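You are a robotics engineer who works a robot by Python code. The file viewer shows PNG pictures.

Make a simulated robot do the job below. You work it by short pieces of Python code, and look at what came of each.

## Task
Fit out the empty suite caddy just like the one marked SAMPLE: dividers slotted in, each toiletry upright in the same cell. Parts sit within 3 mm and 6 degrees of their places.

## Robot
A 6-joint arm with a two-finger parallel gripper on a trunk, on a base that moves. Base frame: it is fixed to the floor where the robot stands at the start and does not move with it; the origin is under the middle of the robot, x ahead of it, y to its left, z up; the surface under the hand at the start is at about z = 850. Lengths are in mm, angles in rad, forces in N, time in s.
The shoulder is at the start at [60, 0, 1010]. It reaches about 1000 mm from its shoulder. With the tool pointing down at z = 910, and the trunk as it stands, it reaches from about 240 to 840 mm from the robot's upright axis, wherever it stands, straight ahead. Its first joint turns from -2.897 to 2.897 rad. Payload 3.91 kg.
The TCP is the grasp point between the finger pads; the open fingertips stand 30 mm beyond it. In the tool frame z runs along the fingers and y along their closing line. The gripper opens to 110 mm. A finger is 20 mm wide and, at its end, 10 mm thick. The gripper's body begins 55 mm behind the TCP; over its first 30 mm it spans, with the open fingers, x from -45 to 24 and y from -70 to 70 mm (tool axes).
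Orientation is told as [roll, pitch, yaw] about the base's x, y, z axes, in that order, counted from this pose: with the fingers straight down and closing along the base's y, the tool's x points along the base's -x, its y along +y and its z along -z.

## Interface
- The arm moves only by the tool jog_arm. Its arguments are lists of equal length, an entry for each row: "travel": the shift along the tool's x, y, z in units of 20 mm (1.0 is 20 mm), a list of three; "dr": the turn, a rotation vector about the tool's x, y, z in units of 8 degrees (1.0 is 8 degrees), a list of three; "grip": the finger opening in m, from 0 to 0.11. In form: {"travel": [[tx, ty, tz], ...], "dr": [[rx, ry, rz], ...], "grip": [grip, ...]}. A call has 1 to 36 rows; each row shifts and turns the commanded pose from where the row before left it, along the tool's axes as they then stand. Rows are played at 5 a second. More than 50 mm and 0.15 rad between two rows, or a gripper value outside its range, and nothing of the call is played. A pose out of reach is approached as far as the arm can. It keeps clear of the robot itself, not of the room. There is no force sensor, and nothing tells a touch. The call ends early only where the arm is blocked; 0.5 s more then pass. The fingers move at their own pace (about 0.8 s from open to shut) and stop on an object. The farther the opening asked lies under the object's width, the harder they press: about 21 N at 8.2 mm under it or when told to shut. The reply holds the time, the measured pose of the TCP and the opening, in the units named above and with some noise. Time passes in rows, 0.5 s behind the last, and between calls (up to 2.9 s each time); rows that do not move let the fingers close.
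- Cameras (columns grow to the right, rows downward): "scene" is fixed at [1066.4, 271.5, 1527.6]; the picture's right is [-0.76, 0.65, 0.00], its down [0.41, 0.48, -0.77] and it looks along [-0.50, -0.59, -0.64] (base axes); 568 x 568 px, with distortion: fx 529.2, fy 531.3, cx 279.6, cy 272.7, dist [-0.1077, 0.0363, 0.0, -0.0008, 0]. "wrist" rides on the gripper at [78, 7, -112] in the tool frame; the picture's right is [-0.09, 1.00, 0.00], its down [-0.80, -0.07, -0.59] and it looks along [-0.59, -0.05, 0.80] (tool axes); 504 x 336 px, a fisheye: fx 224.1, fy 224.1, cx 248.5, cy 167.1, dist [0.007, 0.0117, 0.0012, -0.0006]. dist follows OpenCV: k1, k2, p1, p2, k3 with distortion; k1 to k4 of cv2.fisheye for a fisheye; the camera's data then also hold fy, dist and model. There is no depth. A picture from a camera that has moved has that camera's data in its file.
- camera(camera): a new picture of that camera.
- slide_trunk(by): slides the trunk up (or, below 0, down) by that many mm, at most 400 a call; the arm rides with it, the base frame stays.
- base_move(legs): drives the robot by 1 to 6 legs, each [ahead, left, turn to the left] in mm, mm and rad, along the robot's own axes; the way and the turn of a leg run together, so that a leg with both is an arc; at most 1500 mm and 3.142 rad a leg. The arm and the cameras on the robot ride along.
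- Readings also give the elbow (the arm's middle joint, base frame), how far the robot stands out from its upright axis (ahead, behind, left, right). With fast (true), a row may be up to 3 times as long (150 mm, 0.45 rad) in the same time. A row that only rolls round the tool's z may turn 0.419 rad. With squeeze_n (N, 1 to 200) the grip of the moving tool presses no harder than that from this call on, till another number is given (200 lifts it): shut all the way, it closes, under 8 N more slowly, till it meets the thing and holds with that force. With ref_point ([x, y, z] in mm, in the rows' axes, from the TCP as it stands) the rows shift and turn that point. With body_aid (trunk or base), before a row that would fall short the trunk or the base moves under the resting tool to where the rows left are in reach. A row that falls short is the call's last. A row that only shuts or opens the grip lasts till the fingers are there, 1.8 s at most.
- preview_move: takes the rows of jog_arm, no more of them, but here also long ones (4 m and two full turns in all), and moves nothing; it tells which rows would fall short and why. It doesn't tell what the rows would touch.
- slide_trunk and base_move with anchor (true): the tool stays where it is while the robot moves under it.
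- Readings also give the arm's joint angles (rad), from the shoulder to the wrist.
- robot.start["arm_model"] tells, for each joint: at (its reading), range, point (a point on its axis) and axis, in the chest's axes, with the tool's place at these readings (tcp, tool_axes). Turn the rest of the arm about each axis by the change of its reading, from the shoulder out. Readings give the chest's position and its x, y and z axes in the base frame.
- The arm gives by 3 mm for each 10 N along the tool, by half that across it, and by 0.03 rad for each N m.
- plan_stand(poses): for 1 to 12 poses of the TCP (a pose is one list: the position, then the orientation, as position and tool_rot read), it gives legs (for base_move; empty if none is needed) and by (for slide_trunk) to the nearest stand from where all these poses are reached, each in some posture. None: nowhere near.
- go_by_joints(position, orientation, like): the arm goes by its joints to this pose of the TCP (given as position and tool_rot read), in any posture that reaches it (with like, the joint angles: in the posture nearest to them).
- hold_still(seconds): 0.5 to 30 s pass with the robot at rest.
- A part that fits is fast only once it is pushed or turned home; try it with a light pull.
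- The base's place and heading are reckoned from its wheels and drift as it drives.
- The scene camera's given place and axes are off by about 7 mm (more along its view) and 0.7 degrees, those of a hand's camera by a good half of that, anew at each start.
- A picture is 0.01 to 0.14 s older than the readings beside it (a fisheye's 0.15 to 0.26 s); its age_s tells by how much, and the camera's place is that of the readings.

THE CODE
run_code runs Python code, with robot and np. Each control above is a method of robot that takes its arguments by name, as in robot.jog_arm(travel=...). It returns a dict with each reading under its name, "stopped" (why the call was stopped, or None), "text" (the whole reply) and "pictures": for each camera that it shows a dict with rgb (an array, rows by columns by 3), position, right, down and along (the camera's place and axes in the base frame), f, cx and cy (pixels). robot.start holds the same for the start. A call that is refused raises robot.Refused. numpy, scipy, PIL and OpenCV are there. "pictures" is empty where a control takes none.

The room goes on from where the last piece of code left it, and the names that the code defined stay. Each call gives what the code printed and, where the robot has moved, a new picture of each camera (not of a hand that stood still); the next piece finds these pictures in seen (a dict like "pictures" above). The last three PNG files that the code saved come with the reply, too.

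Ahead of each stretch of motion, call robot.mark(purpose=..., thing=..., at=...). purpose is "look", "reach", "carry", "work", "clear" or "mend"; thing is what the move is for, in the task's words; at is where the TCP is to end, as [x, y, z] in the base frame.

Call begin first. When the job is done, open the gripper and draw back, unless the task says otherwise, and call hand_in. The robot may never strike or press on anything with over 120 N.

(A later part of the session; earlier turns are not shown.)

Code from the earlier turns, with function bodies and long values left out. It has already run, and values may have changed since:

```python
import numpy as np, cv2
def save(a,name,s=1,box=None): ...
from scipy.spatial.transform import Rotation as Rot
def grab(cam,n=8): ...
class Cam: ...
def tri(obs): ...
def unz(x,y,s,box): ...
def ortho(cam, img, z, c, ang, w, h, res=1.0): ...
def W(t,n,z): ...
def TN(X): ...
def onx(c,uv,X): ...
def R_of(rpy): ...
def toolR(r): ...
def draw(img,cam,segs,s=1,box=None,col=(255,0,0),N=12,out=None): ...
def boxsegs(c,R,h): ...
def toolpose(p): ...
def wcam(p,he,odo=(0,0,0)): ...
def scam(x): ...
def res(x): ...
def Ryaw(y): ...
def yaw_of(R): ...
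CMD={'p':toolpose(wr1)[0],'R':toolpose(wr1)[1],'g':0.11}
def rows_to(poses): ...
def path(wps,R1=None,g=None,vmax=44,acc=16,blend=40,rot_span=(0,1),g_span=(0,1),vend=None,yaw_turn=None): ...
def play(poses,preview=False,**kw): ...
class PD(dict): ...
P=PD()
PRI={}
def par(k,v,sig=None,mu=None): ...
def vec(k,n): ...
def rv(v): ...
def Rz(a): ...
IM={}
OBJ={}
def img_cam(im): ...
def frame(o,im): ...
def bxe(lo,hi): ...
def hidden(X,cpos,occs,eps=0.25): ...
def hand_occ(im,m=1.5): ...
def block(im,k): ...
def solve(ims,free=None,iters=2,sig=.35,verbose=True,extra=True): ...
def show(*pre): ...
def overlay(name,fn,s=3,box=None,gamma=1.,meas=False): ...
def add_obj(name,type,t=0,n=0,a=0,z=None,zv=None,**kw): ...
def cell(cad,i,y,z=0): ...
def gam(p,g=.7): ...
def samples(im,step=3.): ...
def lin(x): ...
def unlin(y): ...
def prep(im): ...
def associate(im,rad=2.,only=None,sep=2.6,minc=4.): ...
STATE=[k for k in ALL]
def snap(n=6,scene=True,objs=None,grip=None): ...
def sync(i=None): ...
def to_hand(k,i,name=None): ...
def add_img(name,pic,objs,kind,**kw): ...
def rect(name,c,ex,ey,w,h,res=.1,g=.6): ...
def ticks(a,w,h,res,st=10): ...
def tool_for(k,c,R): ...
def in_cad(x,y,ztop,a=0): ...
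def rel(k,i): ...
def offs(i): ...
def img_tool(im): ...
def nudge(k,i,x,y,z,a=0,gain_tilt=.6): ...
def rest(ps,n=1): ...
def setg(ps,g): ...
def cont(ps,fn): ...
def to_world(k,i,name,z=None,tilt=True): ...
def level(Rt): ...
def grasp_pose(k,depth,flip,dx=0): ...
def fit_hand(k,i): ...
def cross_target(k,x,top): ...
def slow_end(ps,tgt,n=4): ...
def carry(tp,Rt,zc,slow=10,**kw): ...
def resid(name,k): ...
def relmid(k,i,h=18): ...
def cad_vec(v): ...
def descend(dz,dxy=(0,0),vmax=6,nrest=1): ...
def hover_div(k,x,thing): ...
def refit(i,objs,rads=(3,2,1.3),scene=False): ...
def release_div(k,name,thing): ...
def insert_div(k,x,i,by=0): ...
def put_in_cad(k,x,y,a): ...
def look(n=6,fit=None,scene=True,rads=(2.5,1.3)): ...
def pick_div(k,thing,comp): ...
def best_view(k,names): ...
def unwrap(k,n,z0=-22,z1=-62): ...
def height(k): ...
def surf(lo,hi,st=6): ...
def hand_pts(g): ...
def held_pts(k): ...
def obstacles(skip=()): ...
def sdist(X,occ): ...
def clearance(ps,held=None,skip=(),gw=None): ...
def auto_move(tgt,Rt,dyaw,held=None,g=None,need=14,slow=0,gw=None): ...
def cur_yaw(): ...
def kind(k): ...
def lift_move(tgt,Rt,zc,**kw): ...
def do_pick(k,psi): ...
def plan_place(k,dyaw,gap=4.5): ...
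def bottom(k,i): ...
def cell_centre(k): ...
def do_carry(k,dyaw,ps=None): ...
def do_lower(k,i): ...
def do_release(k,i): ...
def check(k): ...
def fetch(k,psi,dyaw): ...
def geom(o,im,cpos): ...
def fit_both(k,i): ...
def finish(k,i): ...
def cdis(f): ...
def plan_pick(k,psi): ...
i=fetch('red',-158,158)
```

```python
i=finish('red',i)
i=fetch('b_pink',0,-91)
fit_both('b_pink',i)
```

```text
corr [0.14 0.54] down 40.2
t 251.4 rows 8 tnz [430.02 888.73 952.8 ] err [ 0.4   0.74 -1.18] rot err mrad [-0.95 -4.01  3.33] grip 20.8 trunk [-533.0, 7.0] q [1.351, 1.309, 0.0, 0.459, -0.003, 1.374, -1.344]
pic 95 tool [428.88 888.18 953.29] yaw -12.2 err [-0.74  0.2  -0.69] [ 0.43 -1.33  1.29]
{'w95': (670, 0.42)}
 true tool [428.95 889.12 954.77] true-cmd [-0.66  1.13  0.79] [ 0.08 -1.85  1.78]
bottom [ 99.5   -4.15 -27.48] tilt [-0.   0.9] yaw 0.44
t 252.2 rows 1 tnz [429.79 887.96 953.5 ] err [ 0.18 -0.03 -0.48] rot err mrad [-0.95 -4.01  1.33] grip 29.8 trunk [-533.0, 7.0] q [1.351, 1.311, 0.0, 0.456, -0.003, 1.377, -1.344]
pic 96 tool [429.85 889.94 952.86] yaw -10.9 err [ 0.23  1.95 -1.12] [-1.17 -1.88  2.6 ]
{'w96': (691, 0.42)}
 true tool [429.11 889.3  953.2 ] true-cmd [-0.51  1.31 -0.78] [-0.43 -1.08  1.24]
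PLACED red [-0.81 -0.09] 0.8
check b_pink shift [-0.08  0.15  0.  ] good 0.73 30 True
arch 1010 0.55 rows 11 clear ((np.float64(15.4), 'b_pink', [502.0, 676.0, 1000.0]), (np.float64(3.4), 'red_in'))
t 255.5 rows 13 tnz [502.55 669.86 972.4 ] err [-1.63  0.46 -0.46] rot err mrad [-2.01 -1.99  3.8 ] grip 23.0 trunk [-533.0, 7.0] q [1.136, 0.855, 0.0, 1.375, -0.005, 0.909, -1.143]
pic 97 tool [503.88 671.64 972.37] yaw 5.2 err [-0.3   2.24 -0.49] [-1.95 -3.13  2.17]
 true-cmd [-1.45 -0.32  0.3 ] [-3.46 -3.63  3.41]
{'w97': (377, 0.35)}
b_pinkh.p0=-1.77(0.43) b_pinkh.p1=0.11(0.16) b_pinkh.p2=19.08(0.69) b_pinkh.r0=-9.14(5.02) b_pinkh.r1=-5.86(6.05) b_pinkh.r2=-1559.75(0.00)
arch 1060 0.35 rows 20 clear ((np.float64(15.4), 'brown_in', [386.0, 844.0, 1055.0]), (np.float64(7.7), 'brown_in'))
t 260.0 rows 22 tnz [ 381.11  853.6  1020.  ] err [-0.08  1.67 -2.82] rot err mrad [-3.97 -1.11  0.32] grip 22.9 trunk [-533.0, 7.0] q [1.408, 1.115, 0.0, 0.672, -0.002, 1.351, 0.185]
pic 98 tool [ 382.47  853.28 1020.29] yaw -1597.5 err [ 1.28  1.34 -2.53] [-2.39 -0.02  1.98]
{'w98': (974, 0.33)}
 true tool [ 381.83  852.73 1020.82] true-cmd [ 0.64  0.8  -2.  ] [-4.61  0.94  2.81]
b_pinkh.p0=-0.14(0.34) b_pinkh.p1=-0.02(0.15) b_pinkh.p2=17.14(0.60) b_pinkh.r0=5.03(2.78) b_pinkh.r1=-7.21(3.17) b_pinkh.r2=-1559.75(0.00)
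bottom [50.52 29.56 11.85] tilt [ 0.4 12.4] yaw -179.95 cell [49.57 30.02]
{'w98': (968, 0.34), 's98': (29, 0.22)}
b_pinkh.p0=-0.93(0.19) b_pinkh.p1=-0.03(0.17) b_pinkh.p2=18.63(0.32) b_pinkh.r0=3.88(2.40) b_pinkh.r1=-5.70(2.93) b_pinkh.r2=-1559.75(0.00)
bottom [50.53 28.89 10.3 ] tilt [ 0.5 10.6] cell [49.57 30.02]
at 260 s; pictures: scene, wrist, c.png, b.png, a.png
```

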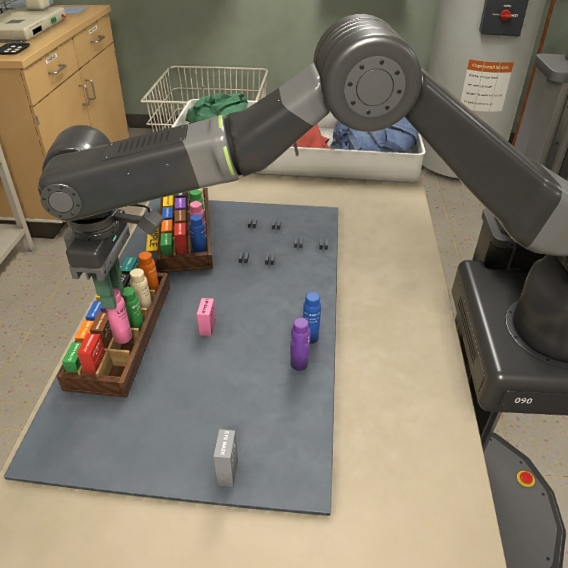

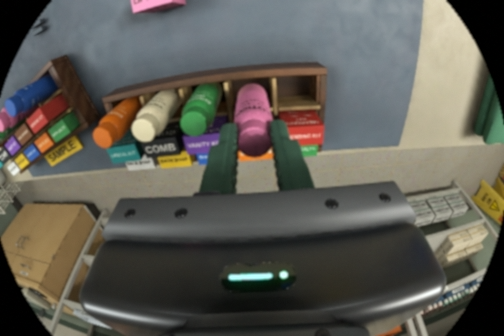

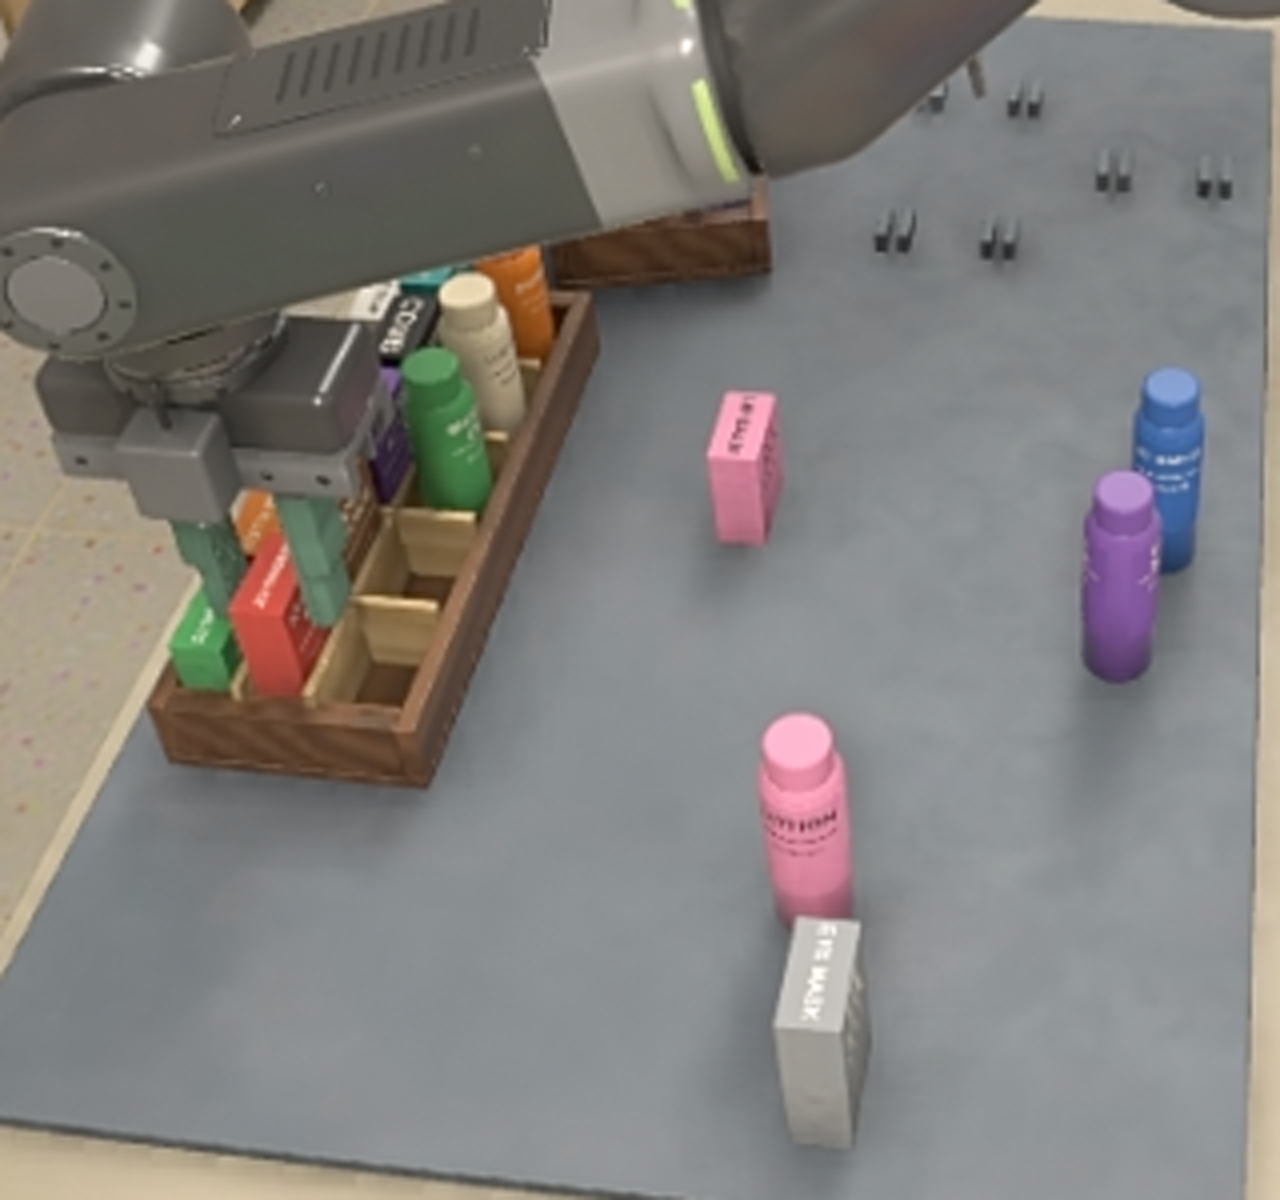

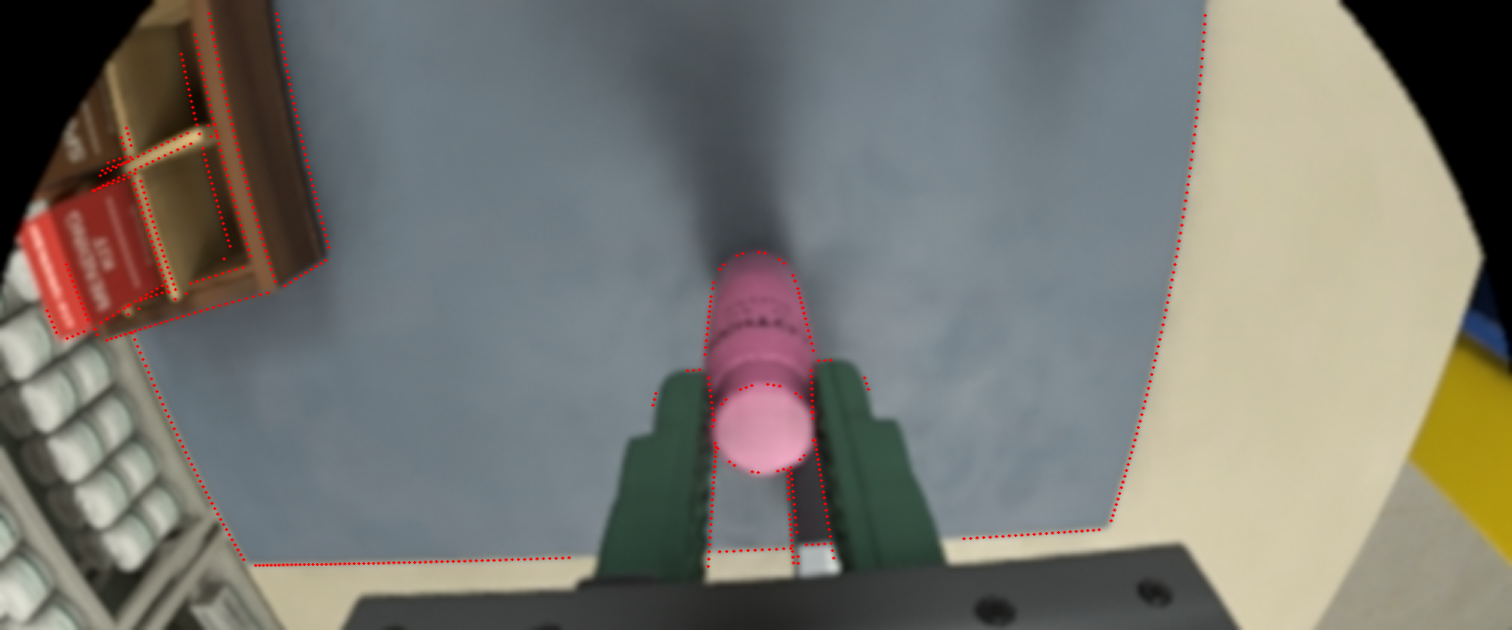

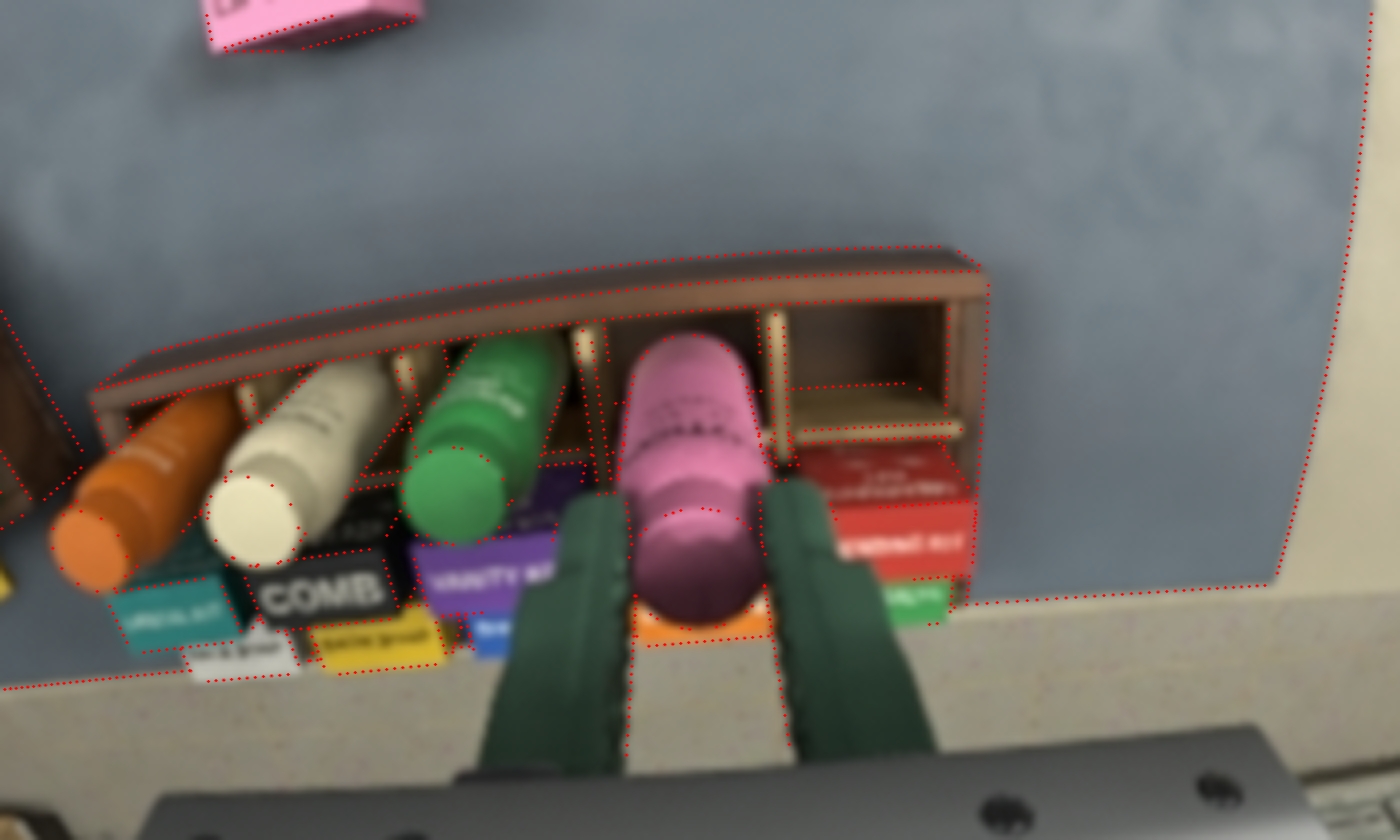

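```python
i=finish('b_pink',i)
i=fetch('b_blue',-91,86)
fit_both('b_blue',i)
```

```text
corr [-0.51  0.83] down 40.8
t 261.9 rows 9 tnz [380.44 851.85 981.3 ] err [-0.25  0.75 -0.69] rot err mrad [-5.97 -1.17  0.32] grip 22.9 trunk [-533.0, 7.0] q [1.41, 1.155, 0.0, 0.707, -0.002, 1.274, 0.185]
pic 99 tool [380.26 851.82 980.26] yaw -1596.7 err [-0.44  0.73 -1.73] [-4.73  0.81  2.82]
{'w99': (994, 0.34)}
 true tool [380.99 852.53 980.95] true-cmd [ 0.29  1.43 -1.04] [-4.78  1.44  3.32]
bottom [ 49.8   30.17 -27.91] tilt [-0.5  8.6] yaw -179.92
t 262.7 rows 1 tnz [381.02 852.4  979.6 ] err [ 0.32  1.31 -2.39] rot err mrad [5.   0.14 1.33] grip 32.1 trunk [-533.0, 7.0] q [1.41, 1.162, 0.0, 0.693, 0.0, 1.29, 0.185]
pic 100 tool [381.35 852.58 980.26] yaw -1598.4 err [ 0.66  1.48 -1.73] [ 4.56 -1.17  1.13]
{'w100': (989, 0.36)}
 true tool [380.79 852.25 980.73] true-cmd [ 0.1   1.16 -1.26] [2.82 1.86 1.61]
PLACED b_pink [-0.25  0.99] -179.9
check b_blue shift [-0.78  0.1   0.  ] good 0.76 25 True
arch 1019 0.55 rows 13 clear ((np.float64(16.0), 'b_pink_in', [379.0, 845.0, 1009.0]), (np.float64(3.8), 'b_pink_in'))
t 266.4 rows 15 tnz [306.64 547.95 972.9 ] err [-1.06  1.33  0.04] rot err mrad [-1.07  5.99  4.05] grip 23.6 trunk [-533.0, 7.0] q [1.477, 0.639, 0.0, 1.845, 0.007, 0.656, 0.094]
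pic 101 tool [305.6  546.35 973.03] yaw -1580.7 err [-2.1  -0.27  0.17] [-0.93  5.52  4.6 ]
 true-cmd [-0.67 -0.52 -1.02] [-2.05  3.8   5.61]
{'w101': (376, 0.3)}
b_blueh.p0=-0.57(0.61) b_blueh.p1=0.07(0.19) b_blueh.p2=17.06(0.82) b_blueh.r0=3.03(3.88) b_blueh.r1=2.78(6.01) b_blueh.r2=78.65(0.00)
arch 1058 0.35 rows 20 clear ((np.float64(16.3), 'b_pink_in', [424.0, 839.0, 1055.0]), (np.float64(8.6), 'red_in'))
t 270.9 rows 22 tnz [ 432.44  856.22 1019.  ] err [ 1.76  1.72 -1.8 ] rot err mrad [-0.65 -4.07 11.14] grip 23.3 trunk [-533.0, 7.0] q [1.339, 1.141, 0.0, 0.623, -0.003, 1.377, -1.26]
pic 102 tool [ 432.52  855.99 1018.35] yaw -81.4 err [ 1.84  1.48 -2.46] [ 2.36 -5.45 10.9 ]
{'w102': (471, 0.4)}
 true tool [ 431.36  856.76 1018.84] true-cmd [ 0.68  2.26 -1.97] [ 1.72 -5.29  9.75]
b_blueh.p0=-1.98(0.46) b_blueh.p1=-0.08(0.20) b_blueh.p2=16.98(0.90) b_blueh.r0=1.61(2.98) b_blueh.r1=14.85(5.17) b_blueh.r2=78.65(0.00)
bottom [100.06  27.9   10.02] tilt [20.1 -3.6] yaw 0.68 cell [99.93 30.02]
{'w102': (475, 0.39), 's102': (30, 0.25)}
b_blueh.p0=-2.10(0.20) b_blueh.p1=0.29(0.19) b_blueh.p2=17.49(0.33) b_blueh.r0=-2.19(2.84) b_blueh.r1=15.02(3.91) b_blueh.r2=78.65(0.00)
bottom [100.17  27.89   9.51] tilt [20.4  0.2] cell [99.93 30.02]
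at 271 s; pictures: scene, wrist, c.png, b.png, a.png
```

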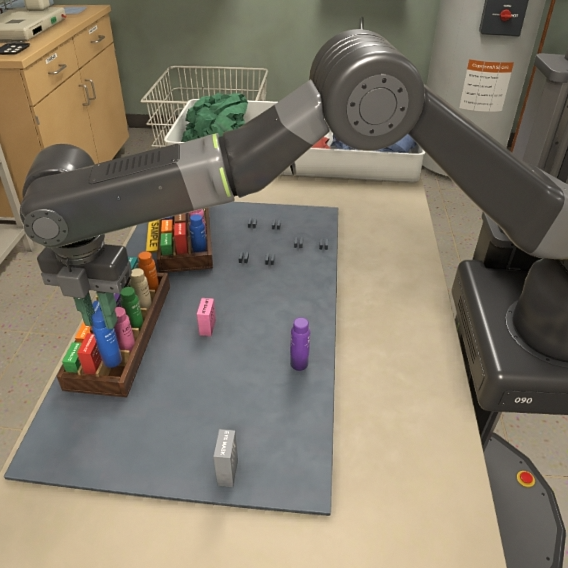

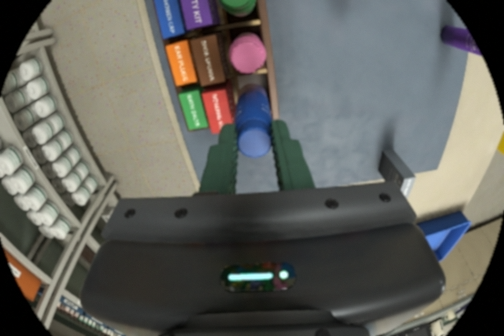

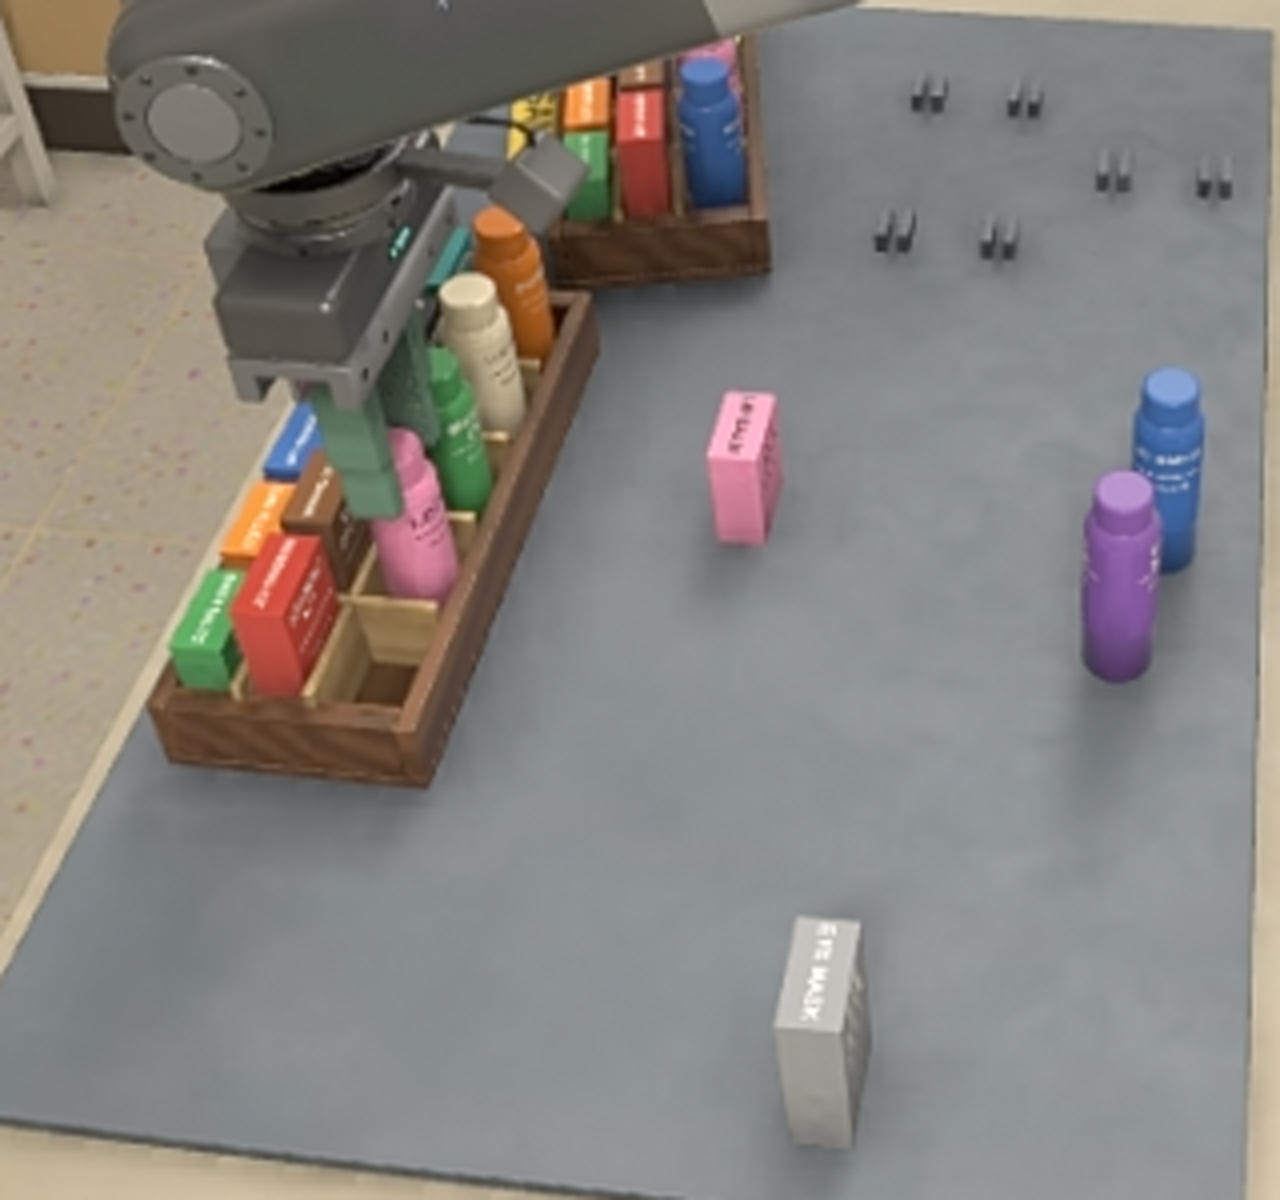

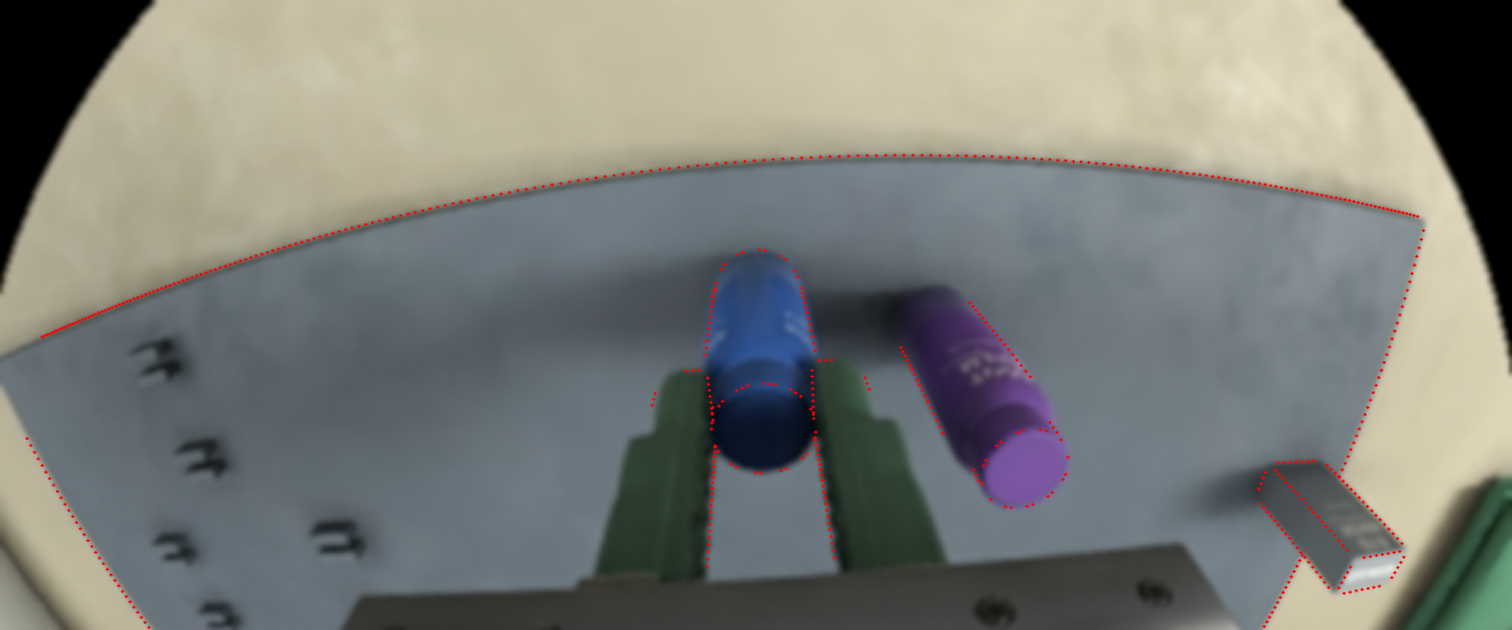

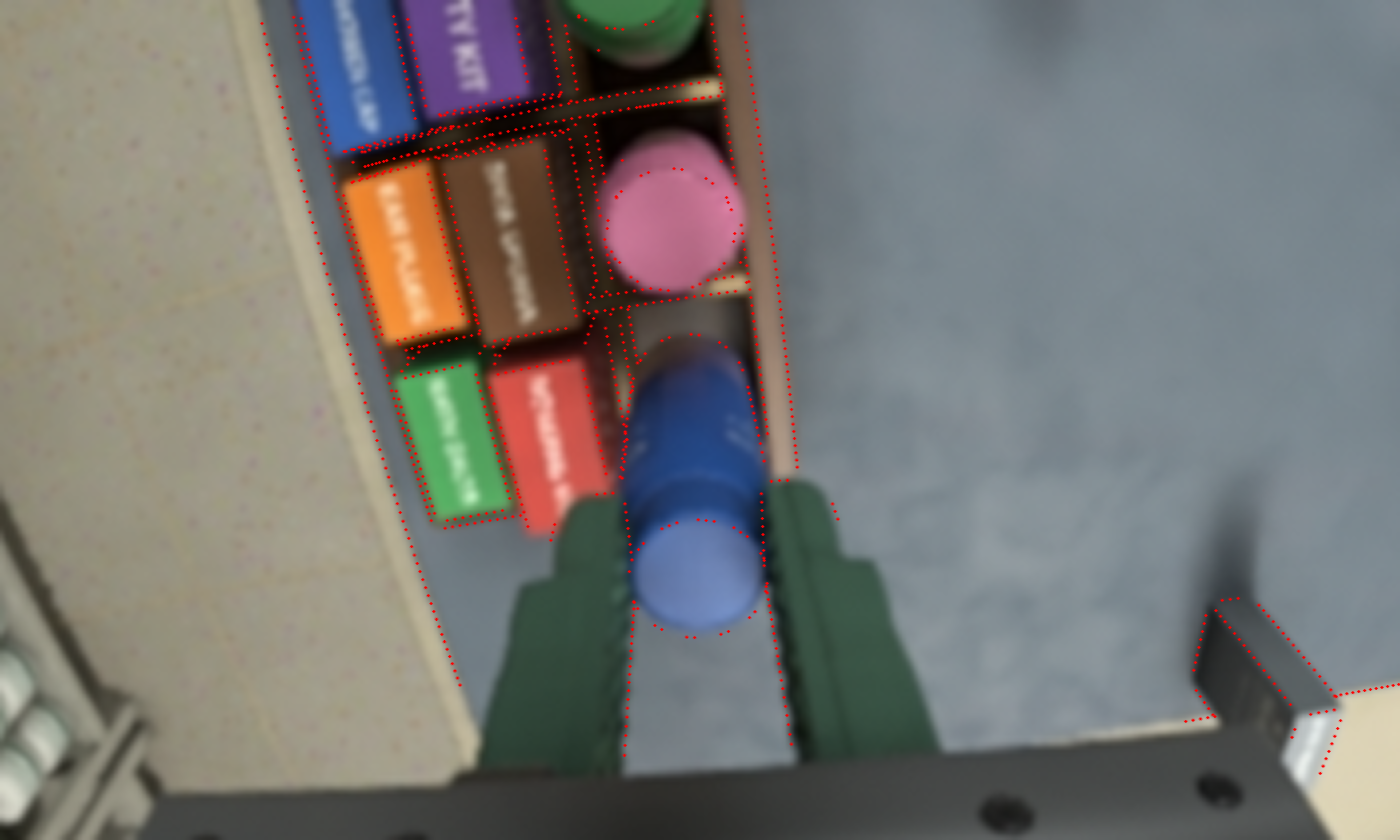

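```python
i=finish('b_blue',i)
```

```text
corr [0.04 1.34] down 40.0
t 272.8 rows 9 tnz [431.16 855.82 981.  ] err [0.41 2.66 0.19] rot err mrad [ 0.27 -2.99  7.14] grip 23.5 trunk [-533.0, 7.0] q [1.339, 1.178, 0.0, 0.658, -0.003, 1.304, -1.258]
pic 103 tool [433.58 854.03 981.06] yaw -82.0 err [2.84 0.87 0.25] [-0.14 -1.89 10.31]
{'w103': (522, 0.42)}
 true tool [431.22 854.64 981.63] true-cmd [0.48 1.47 0.82] [-1.7  -2.32  8.72]
bottom [101.    29.58 -27.66] tilt [8.9 5.8] yaw 0.61
t 273.6 rows 1 tnz [430.45 855.84 979.3 ] err [-0.29  2.67 -1.51] rot err mrad [-0.74 -3.08 11.14] grip 31.6 trunk [-533.0, 7.0] q [1.339, 1.182, 0.0, 0.656, -0.003, 1.304, -1.26]
pic 104 tool [431.32 853.55 980.2 ] yaw -80.0 err [ 0.58  0.38 -0.61] [-0.   -2.66 12.36]
{'w104': (532, 0.36)}
 true tool [431.04 854.93 980.  ] true-cmd [ 0.29  1.76 -0.8 ] [-1.34 -2.39 10.61]
PLACED b_blue [ 2.33 -0.42] 0.6
at 274 s; pictures: scene, wrist, c.png
```

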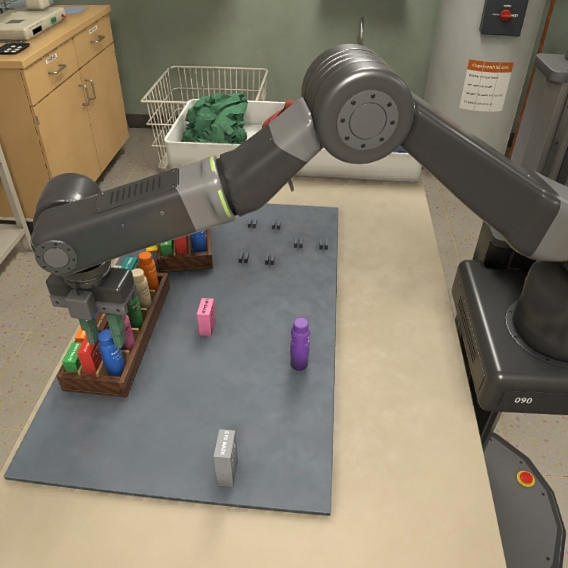

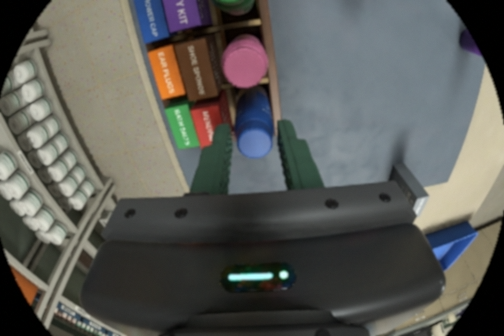

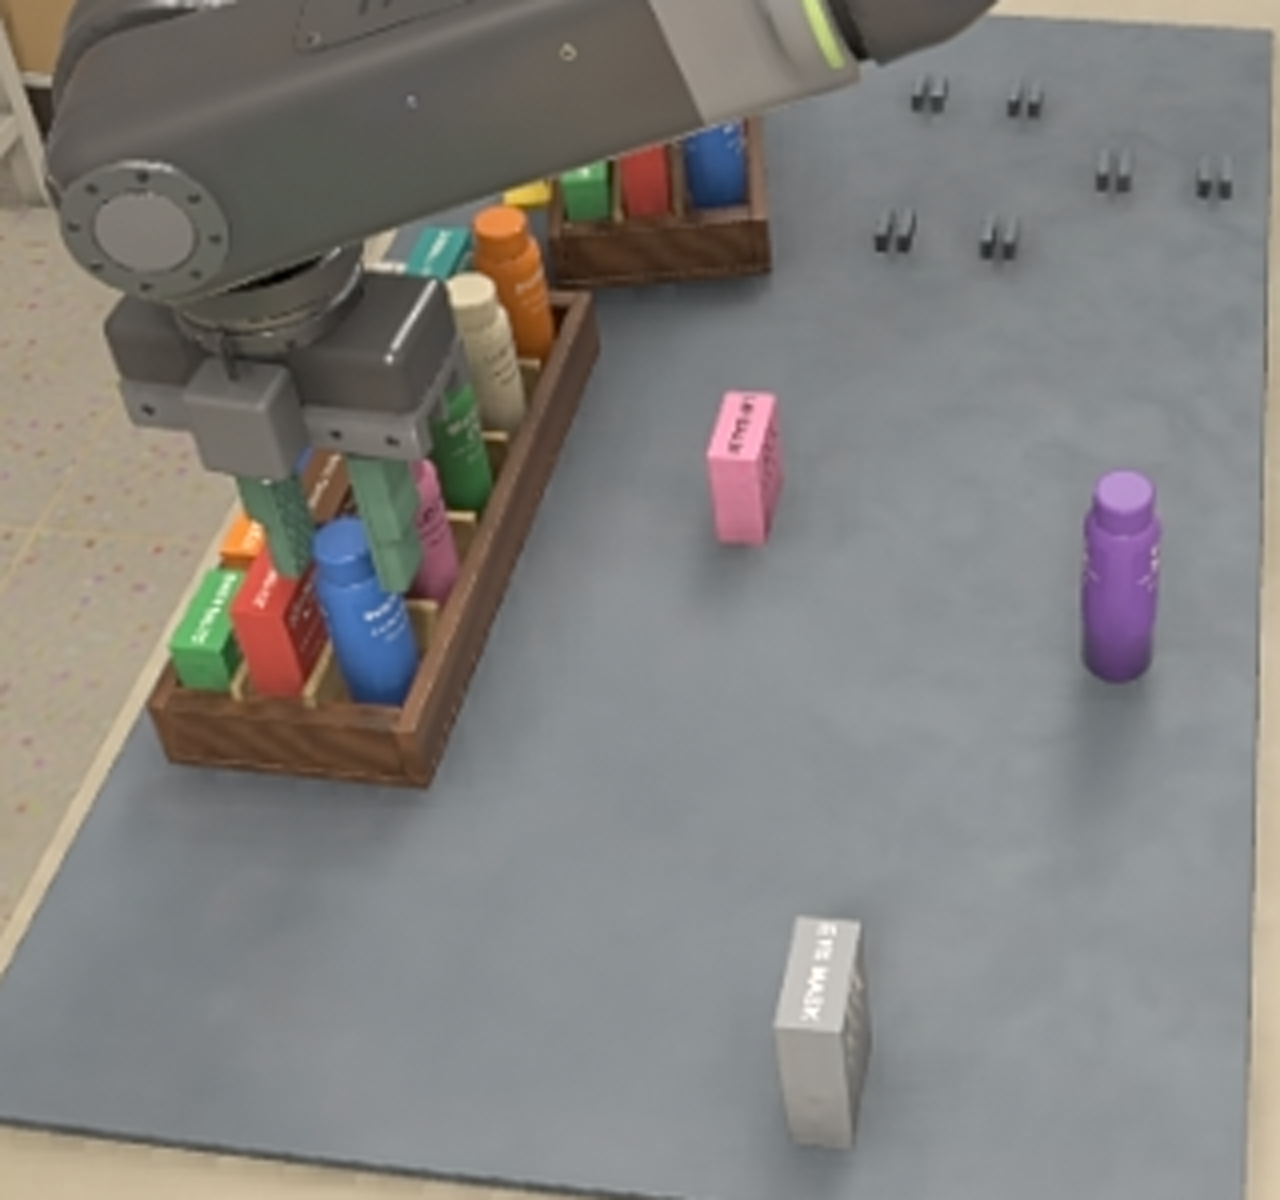

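```python
cdis(rel); cdis(fit_both); cdis(refit); cdis(check); cdis(look); cdis(snap)
overlay('w%d'%i,'a.png',6,(160,20,340,190))
overlay('s%d'%i,'b.png',10,(55,310,155,405))
```

```text
rel (k, i) 
9: 
10: frame OBJ k [] isinstance i int call2 pop_jump_if_:to L1 IM 'w%d' i % [] jump_forward:to L2 IM i [] call2 unpack_seque =>c, R frame OBJ 'cad' [] None call2 unpack_seque =>c0, R0_ 
11: R0_ .T c, c0 - @ Rot .from_matrix R0_ .T R @ call1 .as_rotvec call0 1000.0 * T2 return_value 

fit_both (k, i) make_cell:h make_cell:nm 
9: 
10: 'w%d' i % store_deref:nm 's%d' i % =>sn nm IM sn [] 'pn' store_subscr k 'h' + store_deref:h 
11: (2.5, 1.5, 1.2) get_iter for_iter:to L2 =>rad 
12: associate IM nm [] rad call2 associate IM sn [] min rad 1.5 call2 h L1 ('only',) call3 solve nm sn L2 h nm T2 <code object <lambda> at 0x7f83396f8750, file "code61", line 12> make_functio set_function:closure rad 1.3 compare_op:< ('free', 'verbose') call3 jump_backwar:to L1 
11: 
13: show h '.' + call1 bottom k, i call2 unpack_seque =>b, tl =>yw print 'bottom' b 'tilt' tl 'cell' cell_centre k call1 call6 return_const:None 

refit (i, objs, rads=(3, 2, 1.3), scene=False) make_cell:objs make_cell:nm 
2: 
3: 'w%d' i % store_deref:nm nm L1 scene pop_jump_if_:to L1 's%d' i % L1 jump_forward:to L2 L0 + =>ims 
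4: rads get_iter for_iter:to L6 =>rad 
5: ims get_iter for_iter:to L5 =>n associate IM n [] rad call2 jump_backwar:to L4 
6: solve ims nm objs T2 <code object <lambda> at 0x7f833a2b3cc0, file "code46", line 6> make_functio set_function:closure rad, rads -1 [] compare_op:== ('free', 'verbose') call3 jump_backwar:to L3 
4: 
7: img_tool IM nm [] call1 unpack_seque =>tp, R print ' true tool' TN tp call1 'true-cmd' TN tp CMD 'p' [] - call1 TN Rot .from_matrix R CMD 'R' [] .T @ call1 .as_rotvec call0 1000.0 * call1 call5 return_const:None 

check (k) make_cell:k 
2: 
4: 's%d' NPIC 0 [] 1 - % =>nm IM nm [] =>im STATE get_iter q L0 get_iter for_iter:to L2 =>q, q list_append jump_backwar:to L1 =>q 'F' L1 + im 'objs' store_subscr 'tna' get_iter q M0 get_iter for_iter:to L4 =>q, q P k '.' + q + [] map_add jump_backwar:to L3 =>keep =>q 
5: (2, 1.2) get_iter for_iter:to L7 =>rad 
6: associate im, rad k L1 ('only',) call3 
7: k im 'S' [] contains_op pop_jump_if_:to L6 print 'check' k 'not seen' call3 return_const:False 
8: solve nm L1 k T1 <code object <lambda> at 0x7f83397d7130, file "code59", line 8> make_functio set_function:closure False ('free', 'verbose') call3 jump_backwar:to L5 
5: 
9: block im k call2 =>r_ len samples im call1 k [] 'ei' [] call1 =>n np .array 'tna' get_iter q L0 get_iter for_iter:to L9 =>q P k '.' + q + [] keep, q [] - list_append jump_backwar:to L8 =>q call1 =>d 
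10: 'tna' get_iter for_iter:to L11 =>q, keep q [] P k '.' + q + store_subscr jump_backwar:to L10 
11: np .abs r_ call1 0.5 compare_op:< .sum call0 n / =>good, good 0.4 compare_op:> pop_jump_if_:to L12 np .abs d None 2 binary_slice call1 .max call0 2.5 compare_op:< pop_jump_if_:to L12 abs d 2 [] call1 80 compare_op:< =>ok 
12: print 'check' k 'shift' d 'good' round good 2 call2 n, ok call8 ok return_value 
4: =>q reraise =>q reraise 
9: =>q reraise 

look (n=6, fit=None, scene=True, rads=(2.5, 1.3)) make_cell:fit make_cell:nm 
7: 
8: snap n, scene call2 =>i 'w%d' i % store_deref:nm 
9: associate IM nm [] 3 call2 solve nm L1 nm T1 <code object <lambda> at 0x7f83397d6830, file "code49", line 9> make_functio set_function:closure False ('free', 'verbose') call3 
10: rads get_iter for_iter:to L4 =>rad 
11: associate IM nm [] fit pop_jump_if_:to L2 min rad 2 call2 jump_forward:to L3 rad call2 solve nm L1 fit nm T2 <code object <lambda> at 0x7f8339a41680, file "code49", line 11> make_functio set_function:closure rad, rads -1 [] compare_op:== ('free', 'verbose') call3 jump_backwar:to L1 
10: 
12: img_tool IM nm [] call1 unpack_seque =>tp, R print ' true tool' TN tp call1 'true-cmd' TN tp CMD 'p' [] - call1 TN Rot .from_matrix R CMD 'R' [] .T @ call1 .as_rotvec call0 1000.0 * call1 call5 
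13: TRK .append i dict CMD call1 tp, R LOG -1 [] 1 [] 'joint angles' [] T5 call1 
14: i return_value 

snap (n=6, scene=True, objs=None, grip=None) 
4: 
5: NPIC 0 [] =>i NPIC 0 [] 1 += store_subscr 
6: grab 'wrist' n call2 unpack_seque =>w, _ grip pop_jump_if_:to L1 grip jump_forward:to L2 LOG -1 [] 1 [] 'gripper_width' [] =>g 
7: add_img 'w%d' i % w, objs pop_jump_if_:to L3 STATE 'w' g ('grip',) call5 
8: scene pop_jump_if_:to L5 
9: grab 'scene' n call2 unpack_seque =>s_, _ add_img 's%d' i % s_, objs pop_jump_if_:to L4 STATE 's' w, g ('toolpic', 'grip') call6 
10: toolpose w call1 unpack_seque =>tp, R print 'pic' i 'tool' TN tp call1 'yaw' round yaw_of R call1 TA - 1000.0 * 1 call2 'err' TN tp CMD 'p' [] - call1 TN Rot .from_matrix R CMD 'R' [] .T @ call1 .as_rotvec call0 1000.0 * call1 call9 
11: i return_value
at 274 s; pictures: a.png, b.png
```

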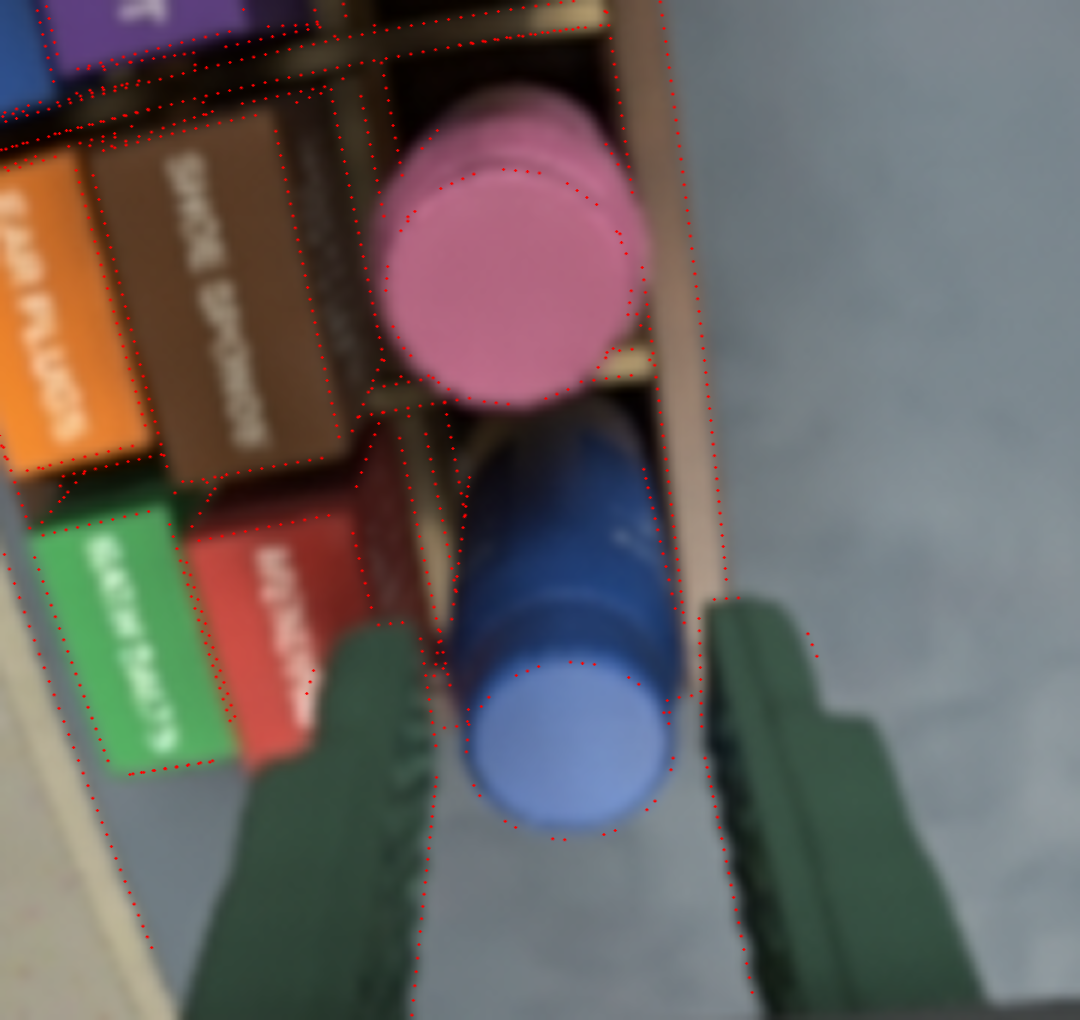

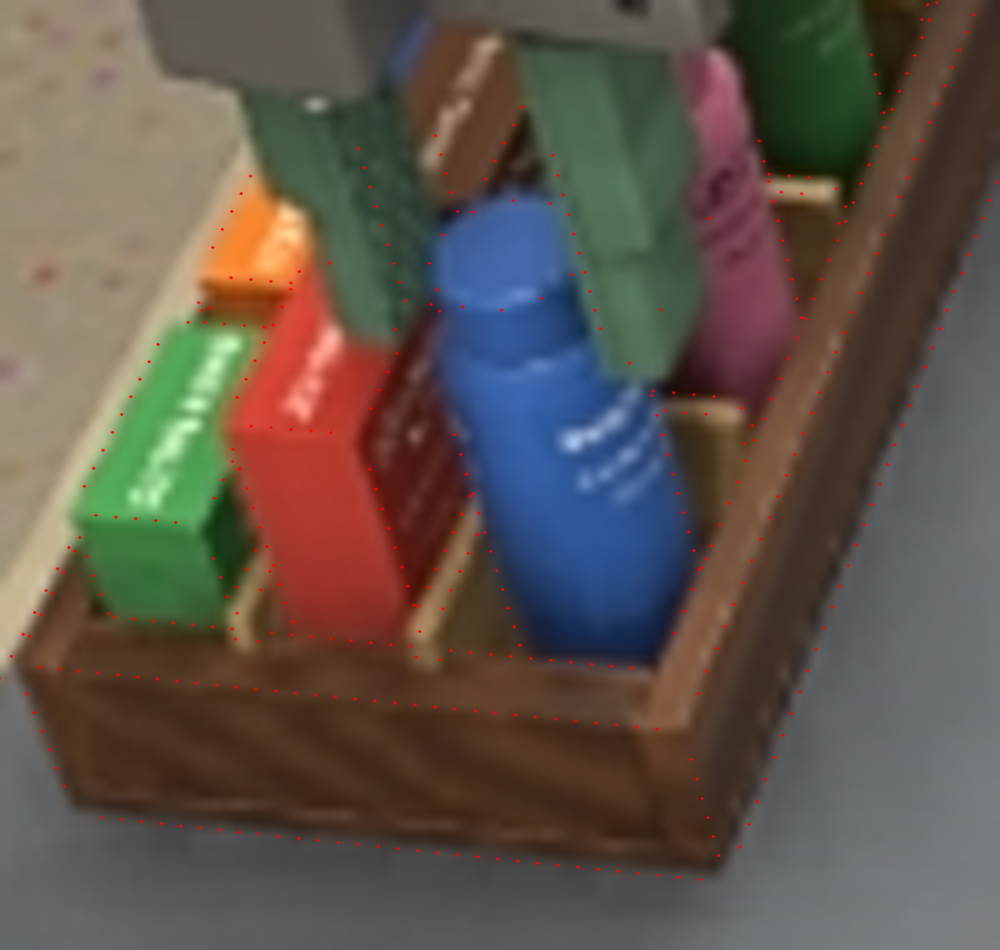

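```python
k='b_blue_in'
print({q:(round(P[k+'.'+q],2),PRI.get(k+'.'+q)) for q in 'tna'})
for start in (0,-1.5,-3):
    t0=P[k+'.t']; P[k+'.t']=t0+start
    for rad in (2.5,1.5,1.2):
        for n_ in ('w%d'%i,'s%d'%i): associate(IM[n_],rad)
        solve(['w%d'%i,'s%d'%i],free=lambda q:q.startswith(k+'.') or q.startswith('w%d.'%i),verbose=False)
    print(start,rel(k,i)[0]); P[k+'.t']=t0
print('scene only')
for kk in ('b_blue_in','b_pink_in','red_in','green_in','s_b_blue'):
    try: check(kk)
    except Exception as e: print(kk,e)
```

```text
{'t': (433.58, (np.float64(433.1180376995089), 1.5)), 'n': (854.95, (np.float64(854.3696552140209), 1.5)), 'a': (-4.99, (-4.990527121885968, 0))}
0 [102.2   29.81  68.44]
-1.5 [102.23  29.68  68.44]
-3 [102.26  29.64  68.44]
scene only
check b_blue_in shift [-0.58 -0.33  0.  ] good 0.91 23 True
check b_pink_in shift [0.29 0.56 0.  ] good 1.0 7 True
check red_in shift [ 1.4   0.08 -2.75] good 0.96 24 True
check green_in shift [ 0.33 -0.1  -7.32] good 0.89 19 True
check s_b_blue shift [-1.75  1.12  0.  ] good 0.13 30 False
at 274 s; pictures: none, as the robot has not moved
```

```python
def scene_only(k,nm):
    im=IM[nm]; keep={q:P[k+'.'+q] for q in 'tna'}; pk={q:PRI.get(k+'.'+q) for q in 'tn'}
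    for q in 'tn': PRI[k+'.'+q]=(keep[q],20.0)
    out=None
    try:
        for rad in (2,1.2,1.0):
            associate(im,rad,only=[k]); solve([nm],free=lambda q:q in(k+'.t',k+'.n'),verbose=False)
        out=(np.round([P[k+'.t']-keep['t'],P[k+'.n']-keep['n']],2),len(block(im,k)),round(float(np.std(block(im,k))),2))
    except Exception as e: out=repr(e)
    for q in 'tna': P[k+'.'+q]=keep[q]
    for q in 'tn': PRI[k+'.'+q]=pk[q]
    return out
for k_ in ('b_orange_in','b_cream_in','b_green_in','b_pink_in','b_blue_in'):
    print(k_,np.round(rel(k_,i)[0][:2],2))
    for nm in ('s94','s97','s101','s102','s104'):
        if k_ in IM[nm]['objs']: print('   ',nm,scene_only(k_,nm))
c0,R0=frame(OBJ['smp'],None)
for k_ in STATE:
    if k_.startswith('s_'):
        c,R=frame(OBJ[k_],None); print(k_,np.round(R0.T@(c-c0),1),round(np.degrees(Rot.from_matrix(R0.T@R).as_rotvec()[2]),1))
save(gam(IM['w104']['pic'],0.8),'a.png',10,(210,80,300,175))
```

```text
b_orange_in [-99.25  30.6 ]
    s94 (array([0.82, 0.02]), 18, 0.26)
    s97 (array([ 0.97, -0.22]), 10, 0.2)
    s101 (array([1.26, 0.07]), 18, 0.22)
    s102 (array([1.36, 0.06]), 13, 0.2)
    s104 (array([0.84, 0.01]), 18, 0.26)
b_cream_in [-49.62  30.97]
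    s94 (array([0.57, 0.12]), 20, 0.25)
    s97 (array([ 1.18, -0.  ]), 20, 0.16)
    s101 (array([ 1.17, -0.01]), 20, 0.15)
    s102 (array([0.1 , 0.25]), 6, 0.15)
    s104 (array([0.18, 0.43]), 2, 0.16)
b_green_in [-0.19 30.18]
    s94 (array([1.04, 0.08]), 21, 0.33)
    s97 (array([ 1.24, -0.17]), 25, 0.22)
    s101 (array([ 1.13, -0.22]), 20, 0.24)
    s102 (array([0.3 , 0.34]), 8, 0.2)
    s104 (array([0.18, 0.4 ]), 3, 0.3)
b_pink_in [49.75 30.99]
    s101 (array([1.39, 0.22]), 27, 0.29)
    s102 (array([1.3 , 0.15]), 13, 0.16)
    s104 (array([0.28, 0.58]), 7, 0.18)
b_blue_in [102.33  29.64]
    s104 (array([-0.57, -0.28]), 21, 0.25)
s_white [-99.8 -33.6  22.7] 0.1
s_yellow [-49.3 -35.2  22.7] -1.2
s_blue [  0.3 -33.9  22.7] 0.0
s_orange [ 50.3 -34.2  22.7] -0.2
s_green [100.2 -34.2  22.7] 0.3
s_teal [-99.7  -3.3  44.7] -0.7
s_black [-49.1  -4.4  44.7] -1.2
s_purple [-0.2 -4.1 44.7] -0.6
s_brown [50.4 -4.2 44.7] -0.5
s_red [100.2  -4.1  44.7] 0.3
s_b_orange [-99.6  30.6  68.4] -12.8
s_b_cream [-49.6  30.7  68.4] -12.8
s_b_green [ 0.5 30.7 68.4] -12.8
s_b_pink [50.5 30.3 68.4] -12.8
s_b_blue [100.4  30.1  68.4] -12.8
at 274 s; pictures: a.png
```

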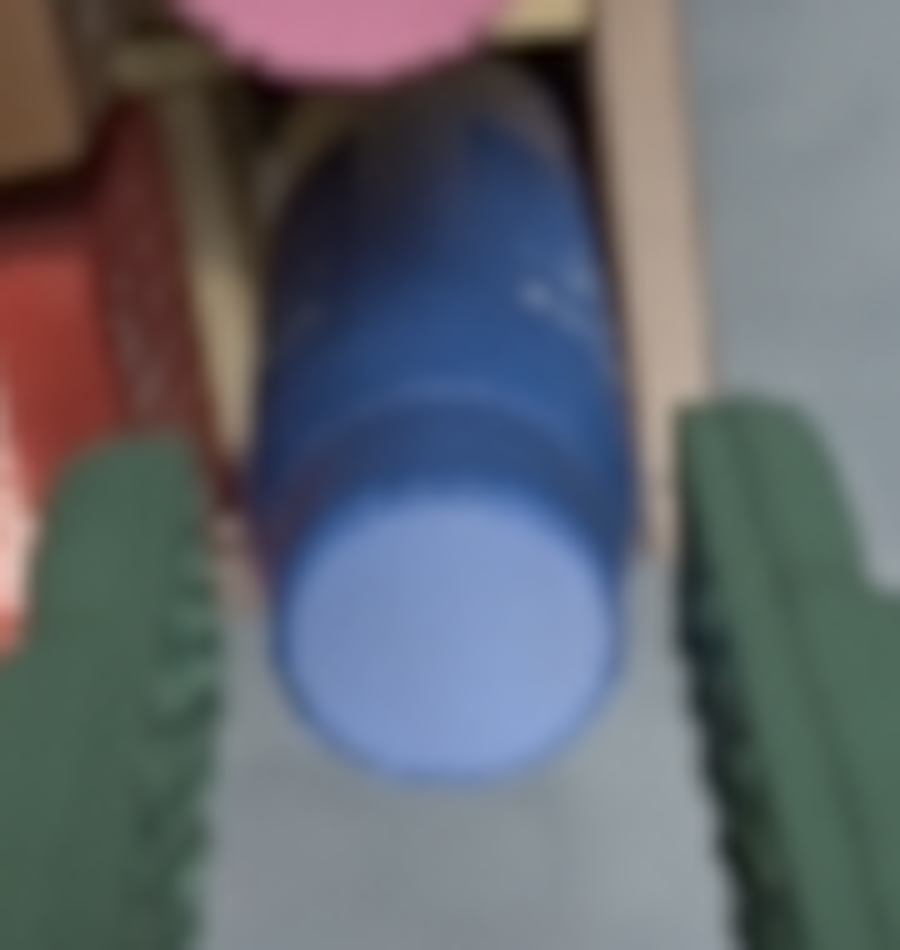

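```python
p0=CMD['p'].copy(); R0=CMD['R']; g0=CMD['g']
tgt=W(365,765,1090)
# rise straight off the cap, then curve back toward the robot
c1=p0+[0,0,105]; 
ss=[0.03,0.11,0.22,0.36,0.52,0.68,0.82,0.93,0.985,1.0]
c2=np.array([p0[0],p0[1],tgt[2]])
def bez(s):
    a=p0; b=p0+[0,0,70]; c=c2; d=tgt
    return (1-s)**3*a+3*s*(1-s)**2*b+3*s*s*(1-s)*c+s**3*d
ps=[(bez(s),R0,g0 if bez(s)[2]-p0[2]<35 else 0.06) for s in ss]
for p,R,g in ps: print(TN(p),g)
print('steps',[round(np.linalg.norm(b[0]-a[0])) for a,b in zip(ps,ps[1:])])
cl=clearance(ps); print(cl)
T,D,G=rows_to(ps); pv=robot.preview_move(travel=T,dr=D,grip=G)['text']; print(pv)
```

```text
[430.74 853.16 987.02] 0.0325
[ 430.66  853.05 1002.78] 0.0325
[ 430.04  852.23 1022.44] 0.06
[ 427.68  849.05 1044.04] 0.06
[ 421.5   840.77 1063.84] 0.06
[ 410.07  825.44 1078.23] 0.06
[ 394.49  804.55 1086.24] 0.06
[ 377.86  782.25 1089.43] 0.06
[ 367.91  768.91 1089.97] 0.06
[ 365.  765. 1090.] 0.06
steps [16, 20, 22, 22, 24, 27, 28, 17, 5]
((np.float64(39.8), 'b_blue_in', [429.0, 851.0, 1030.0]), (np.float64(3.1), 'b_blue_in'))
every row is in reach
at 274 s; pictures: scene, wrist
```

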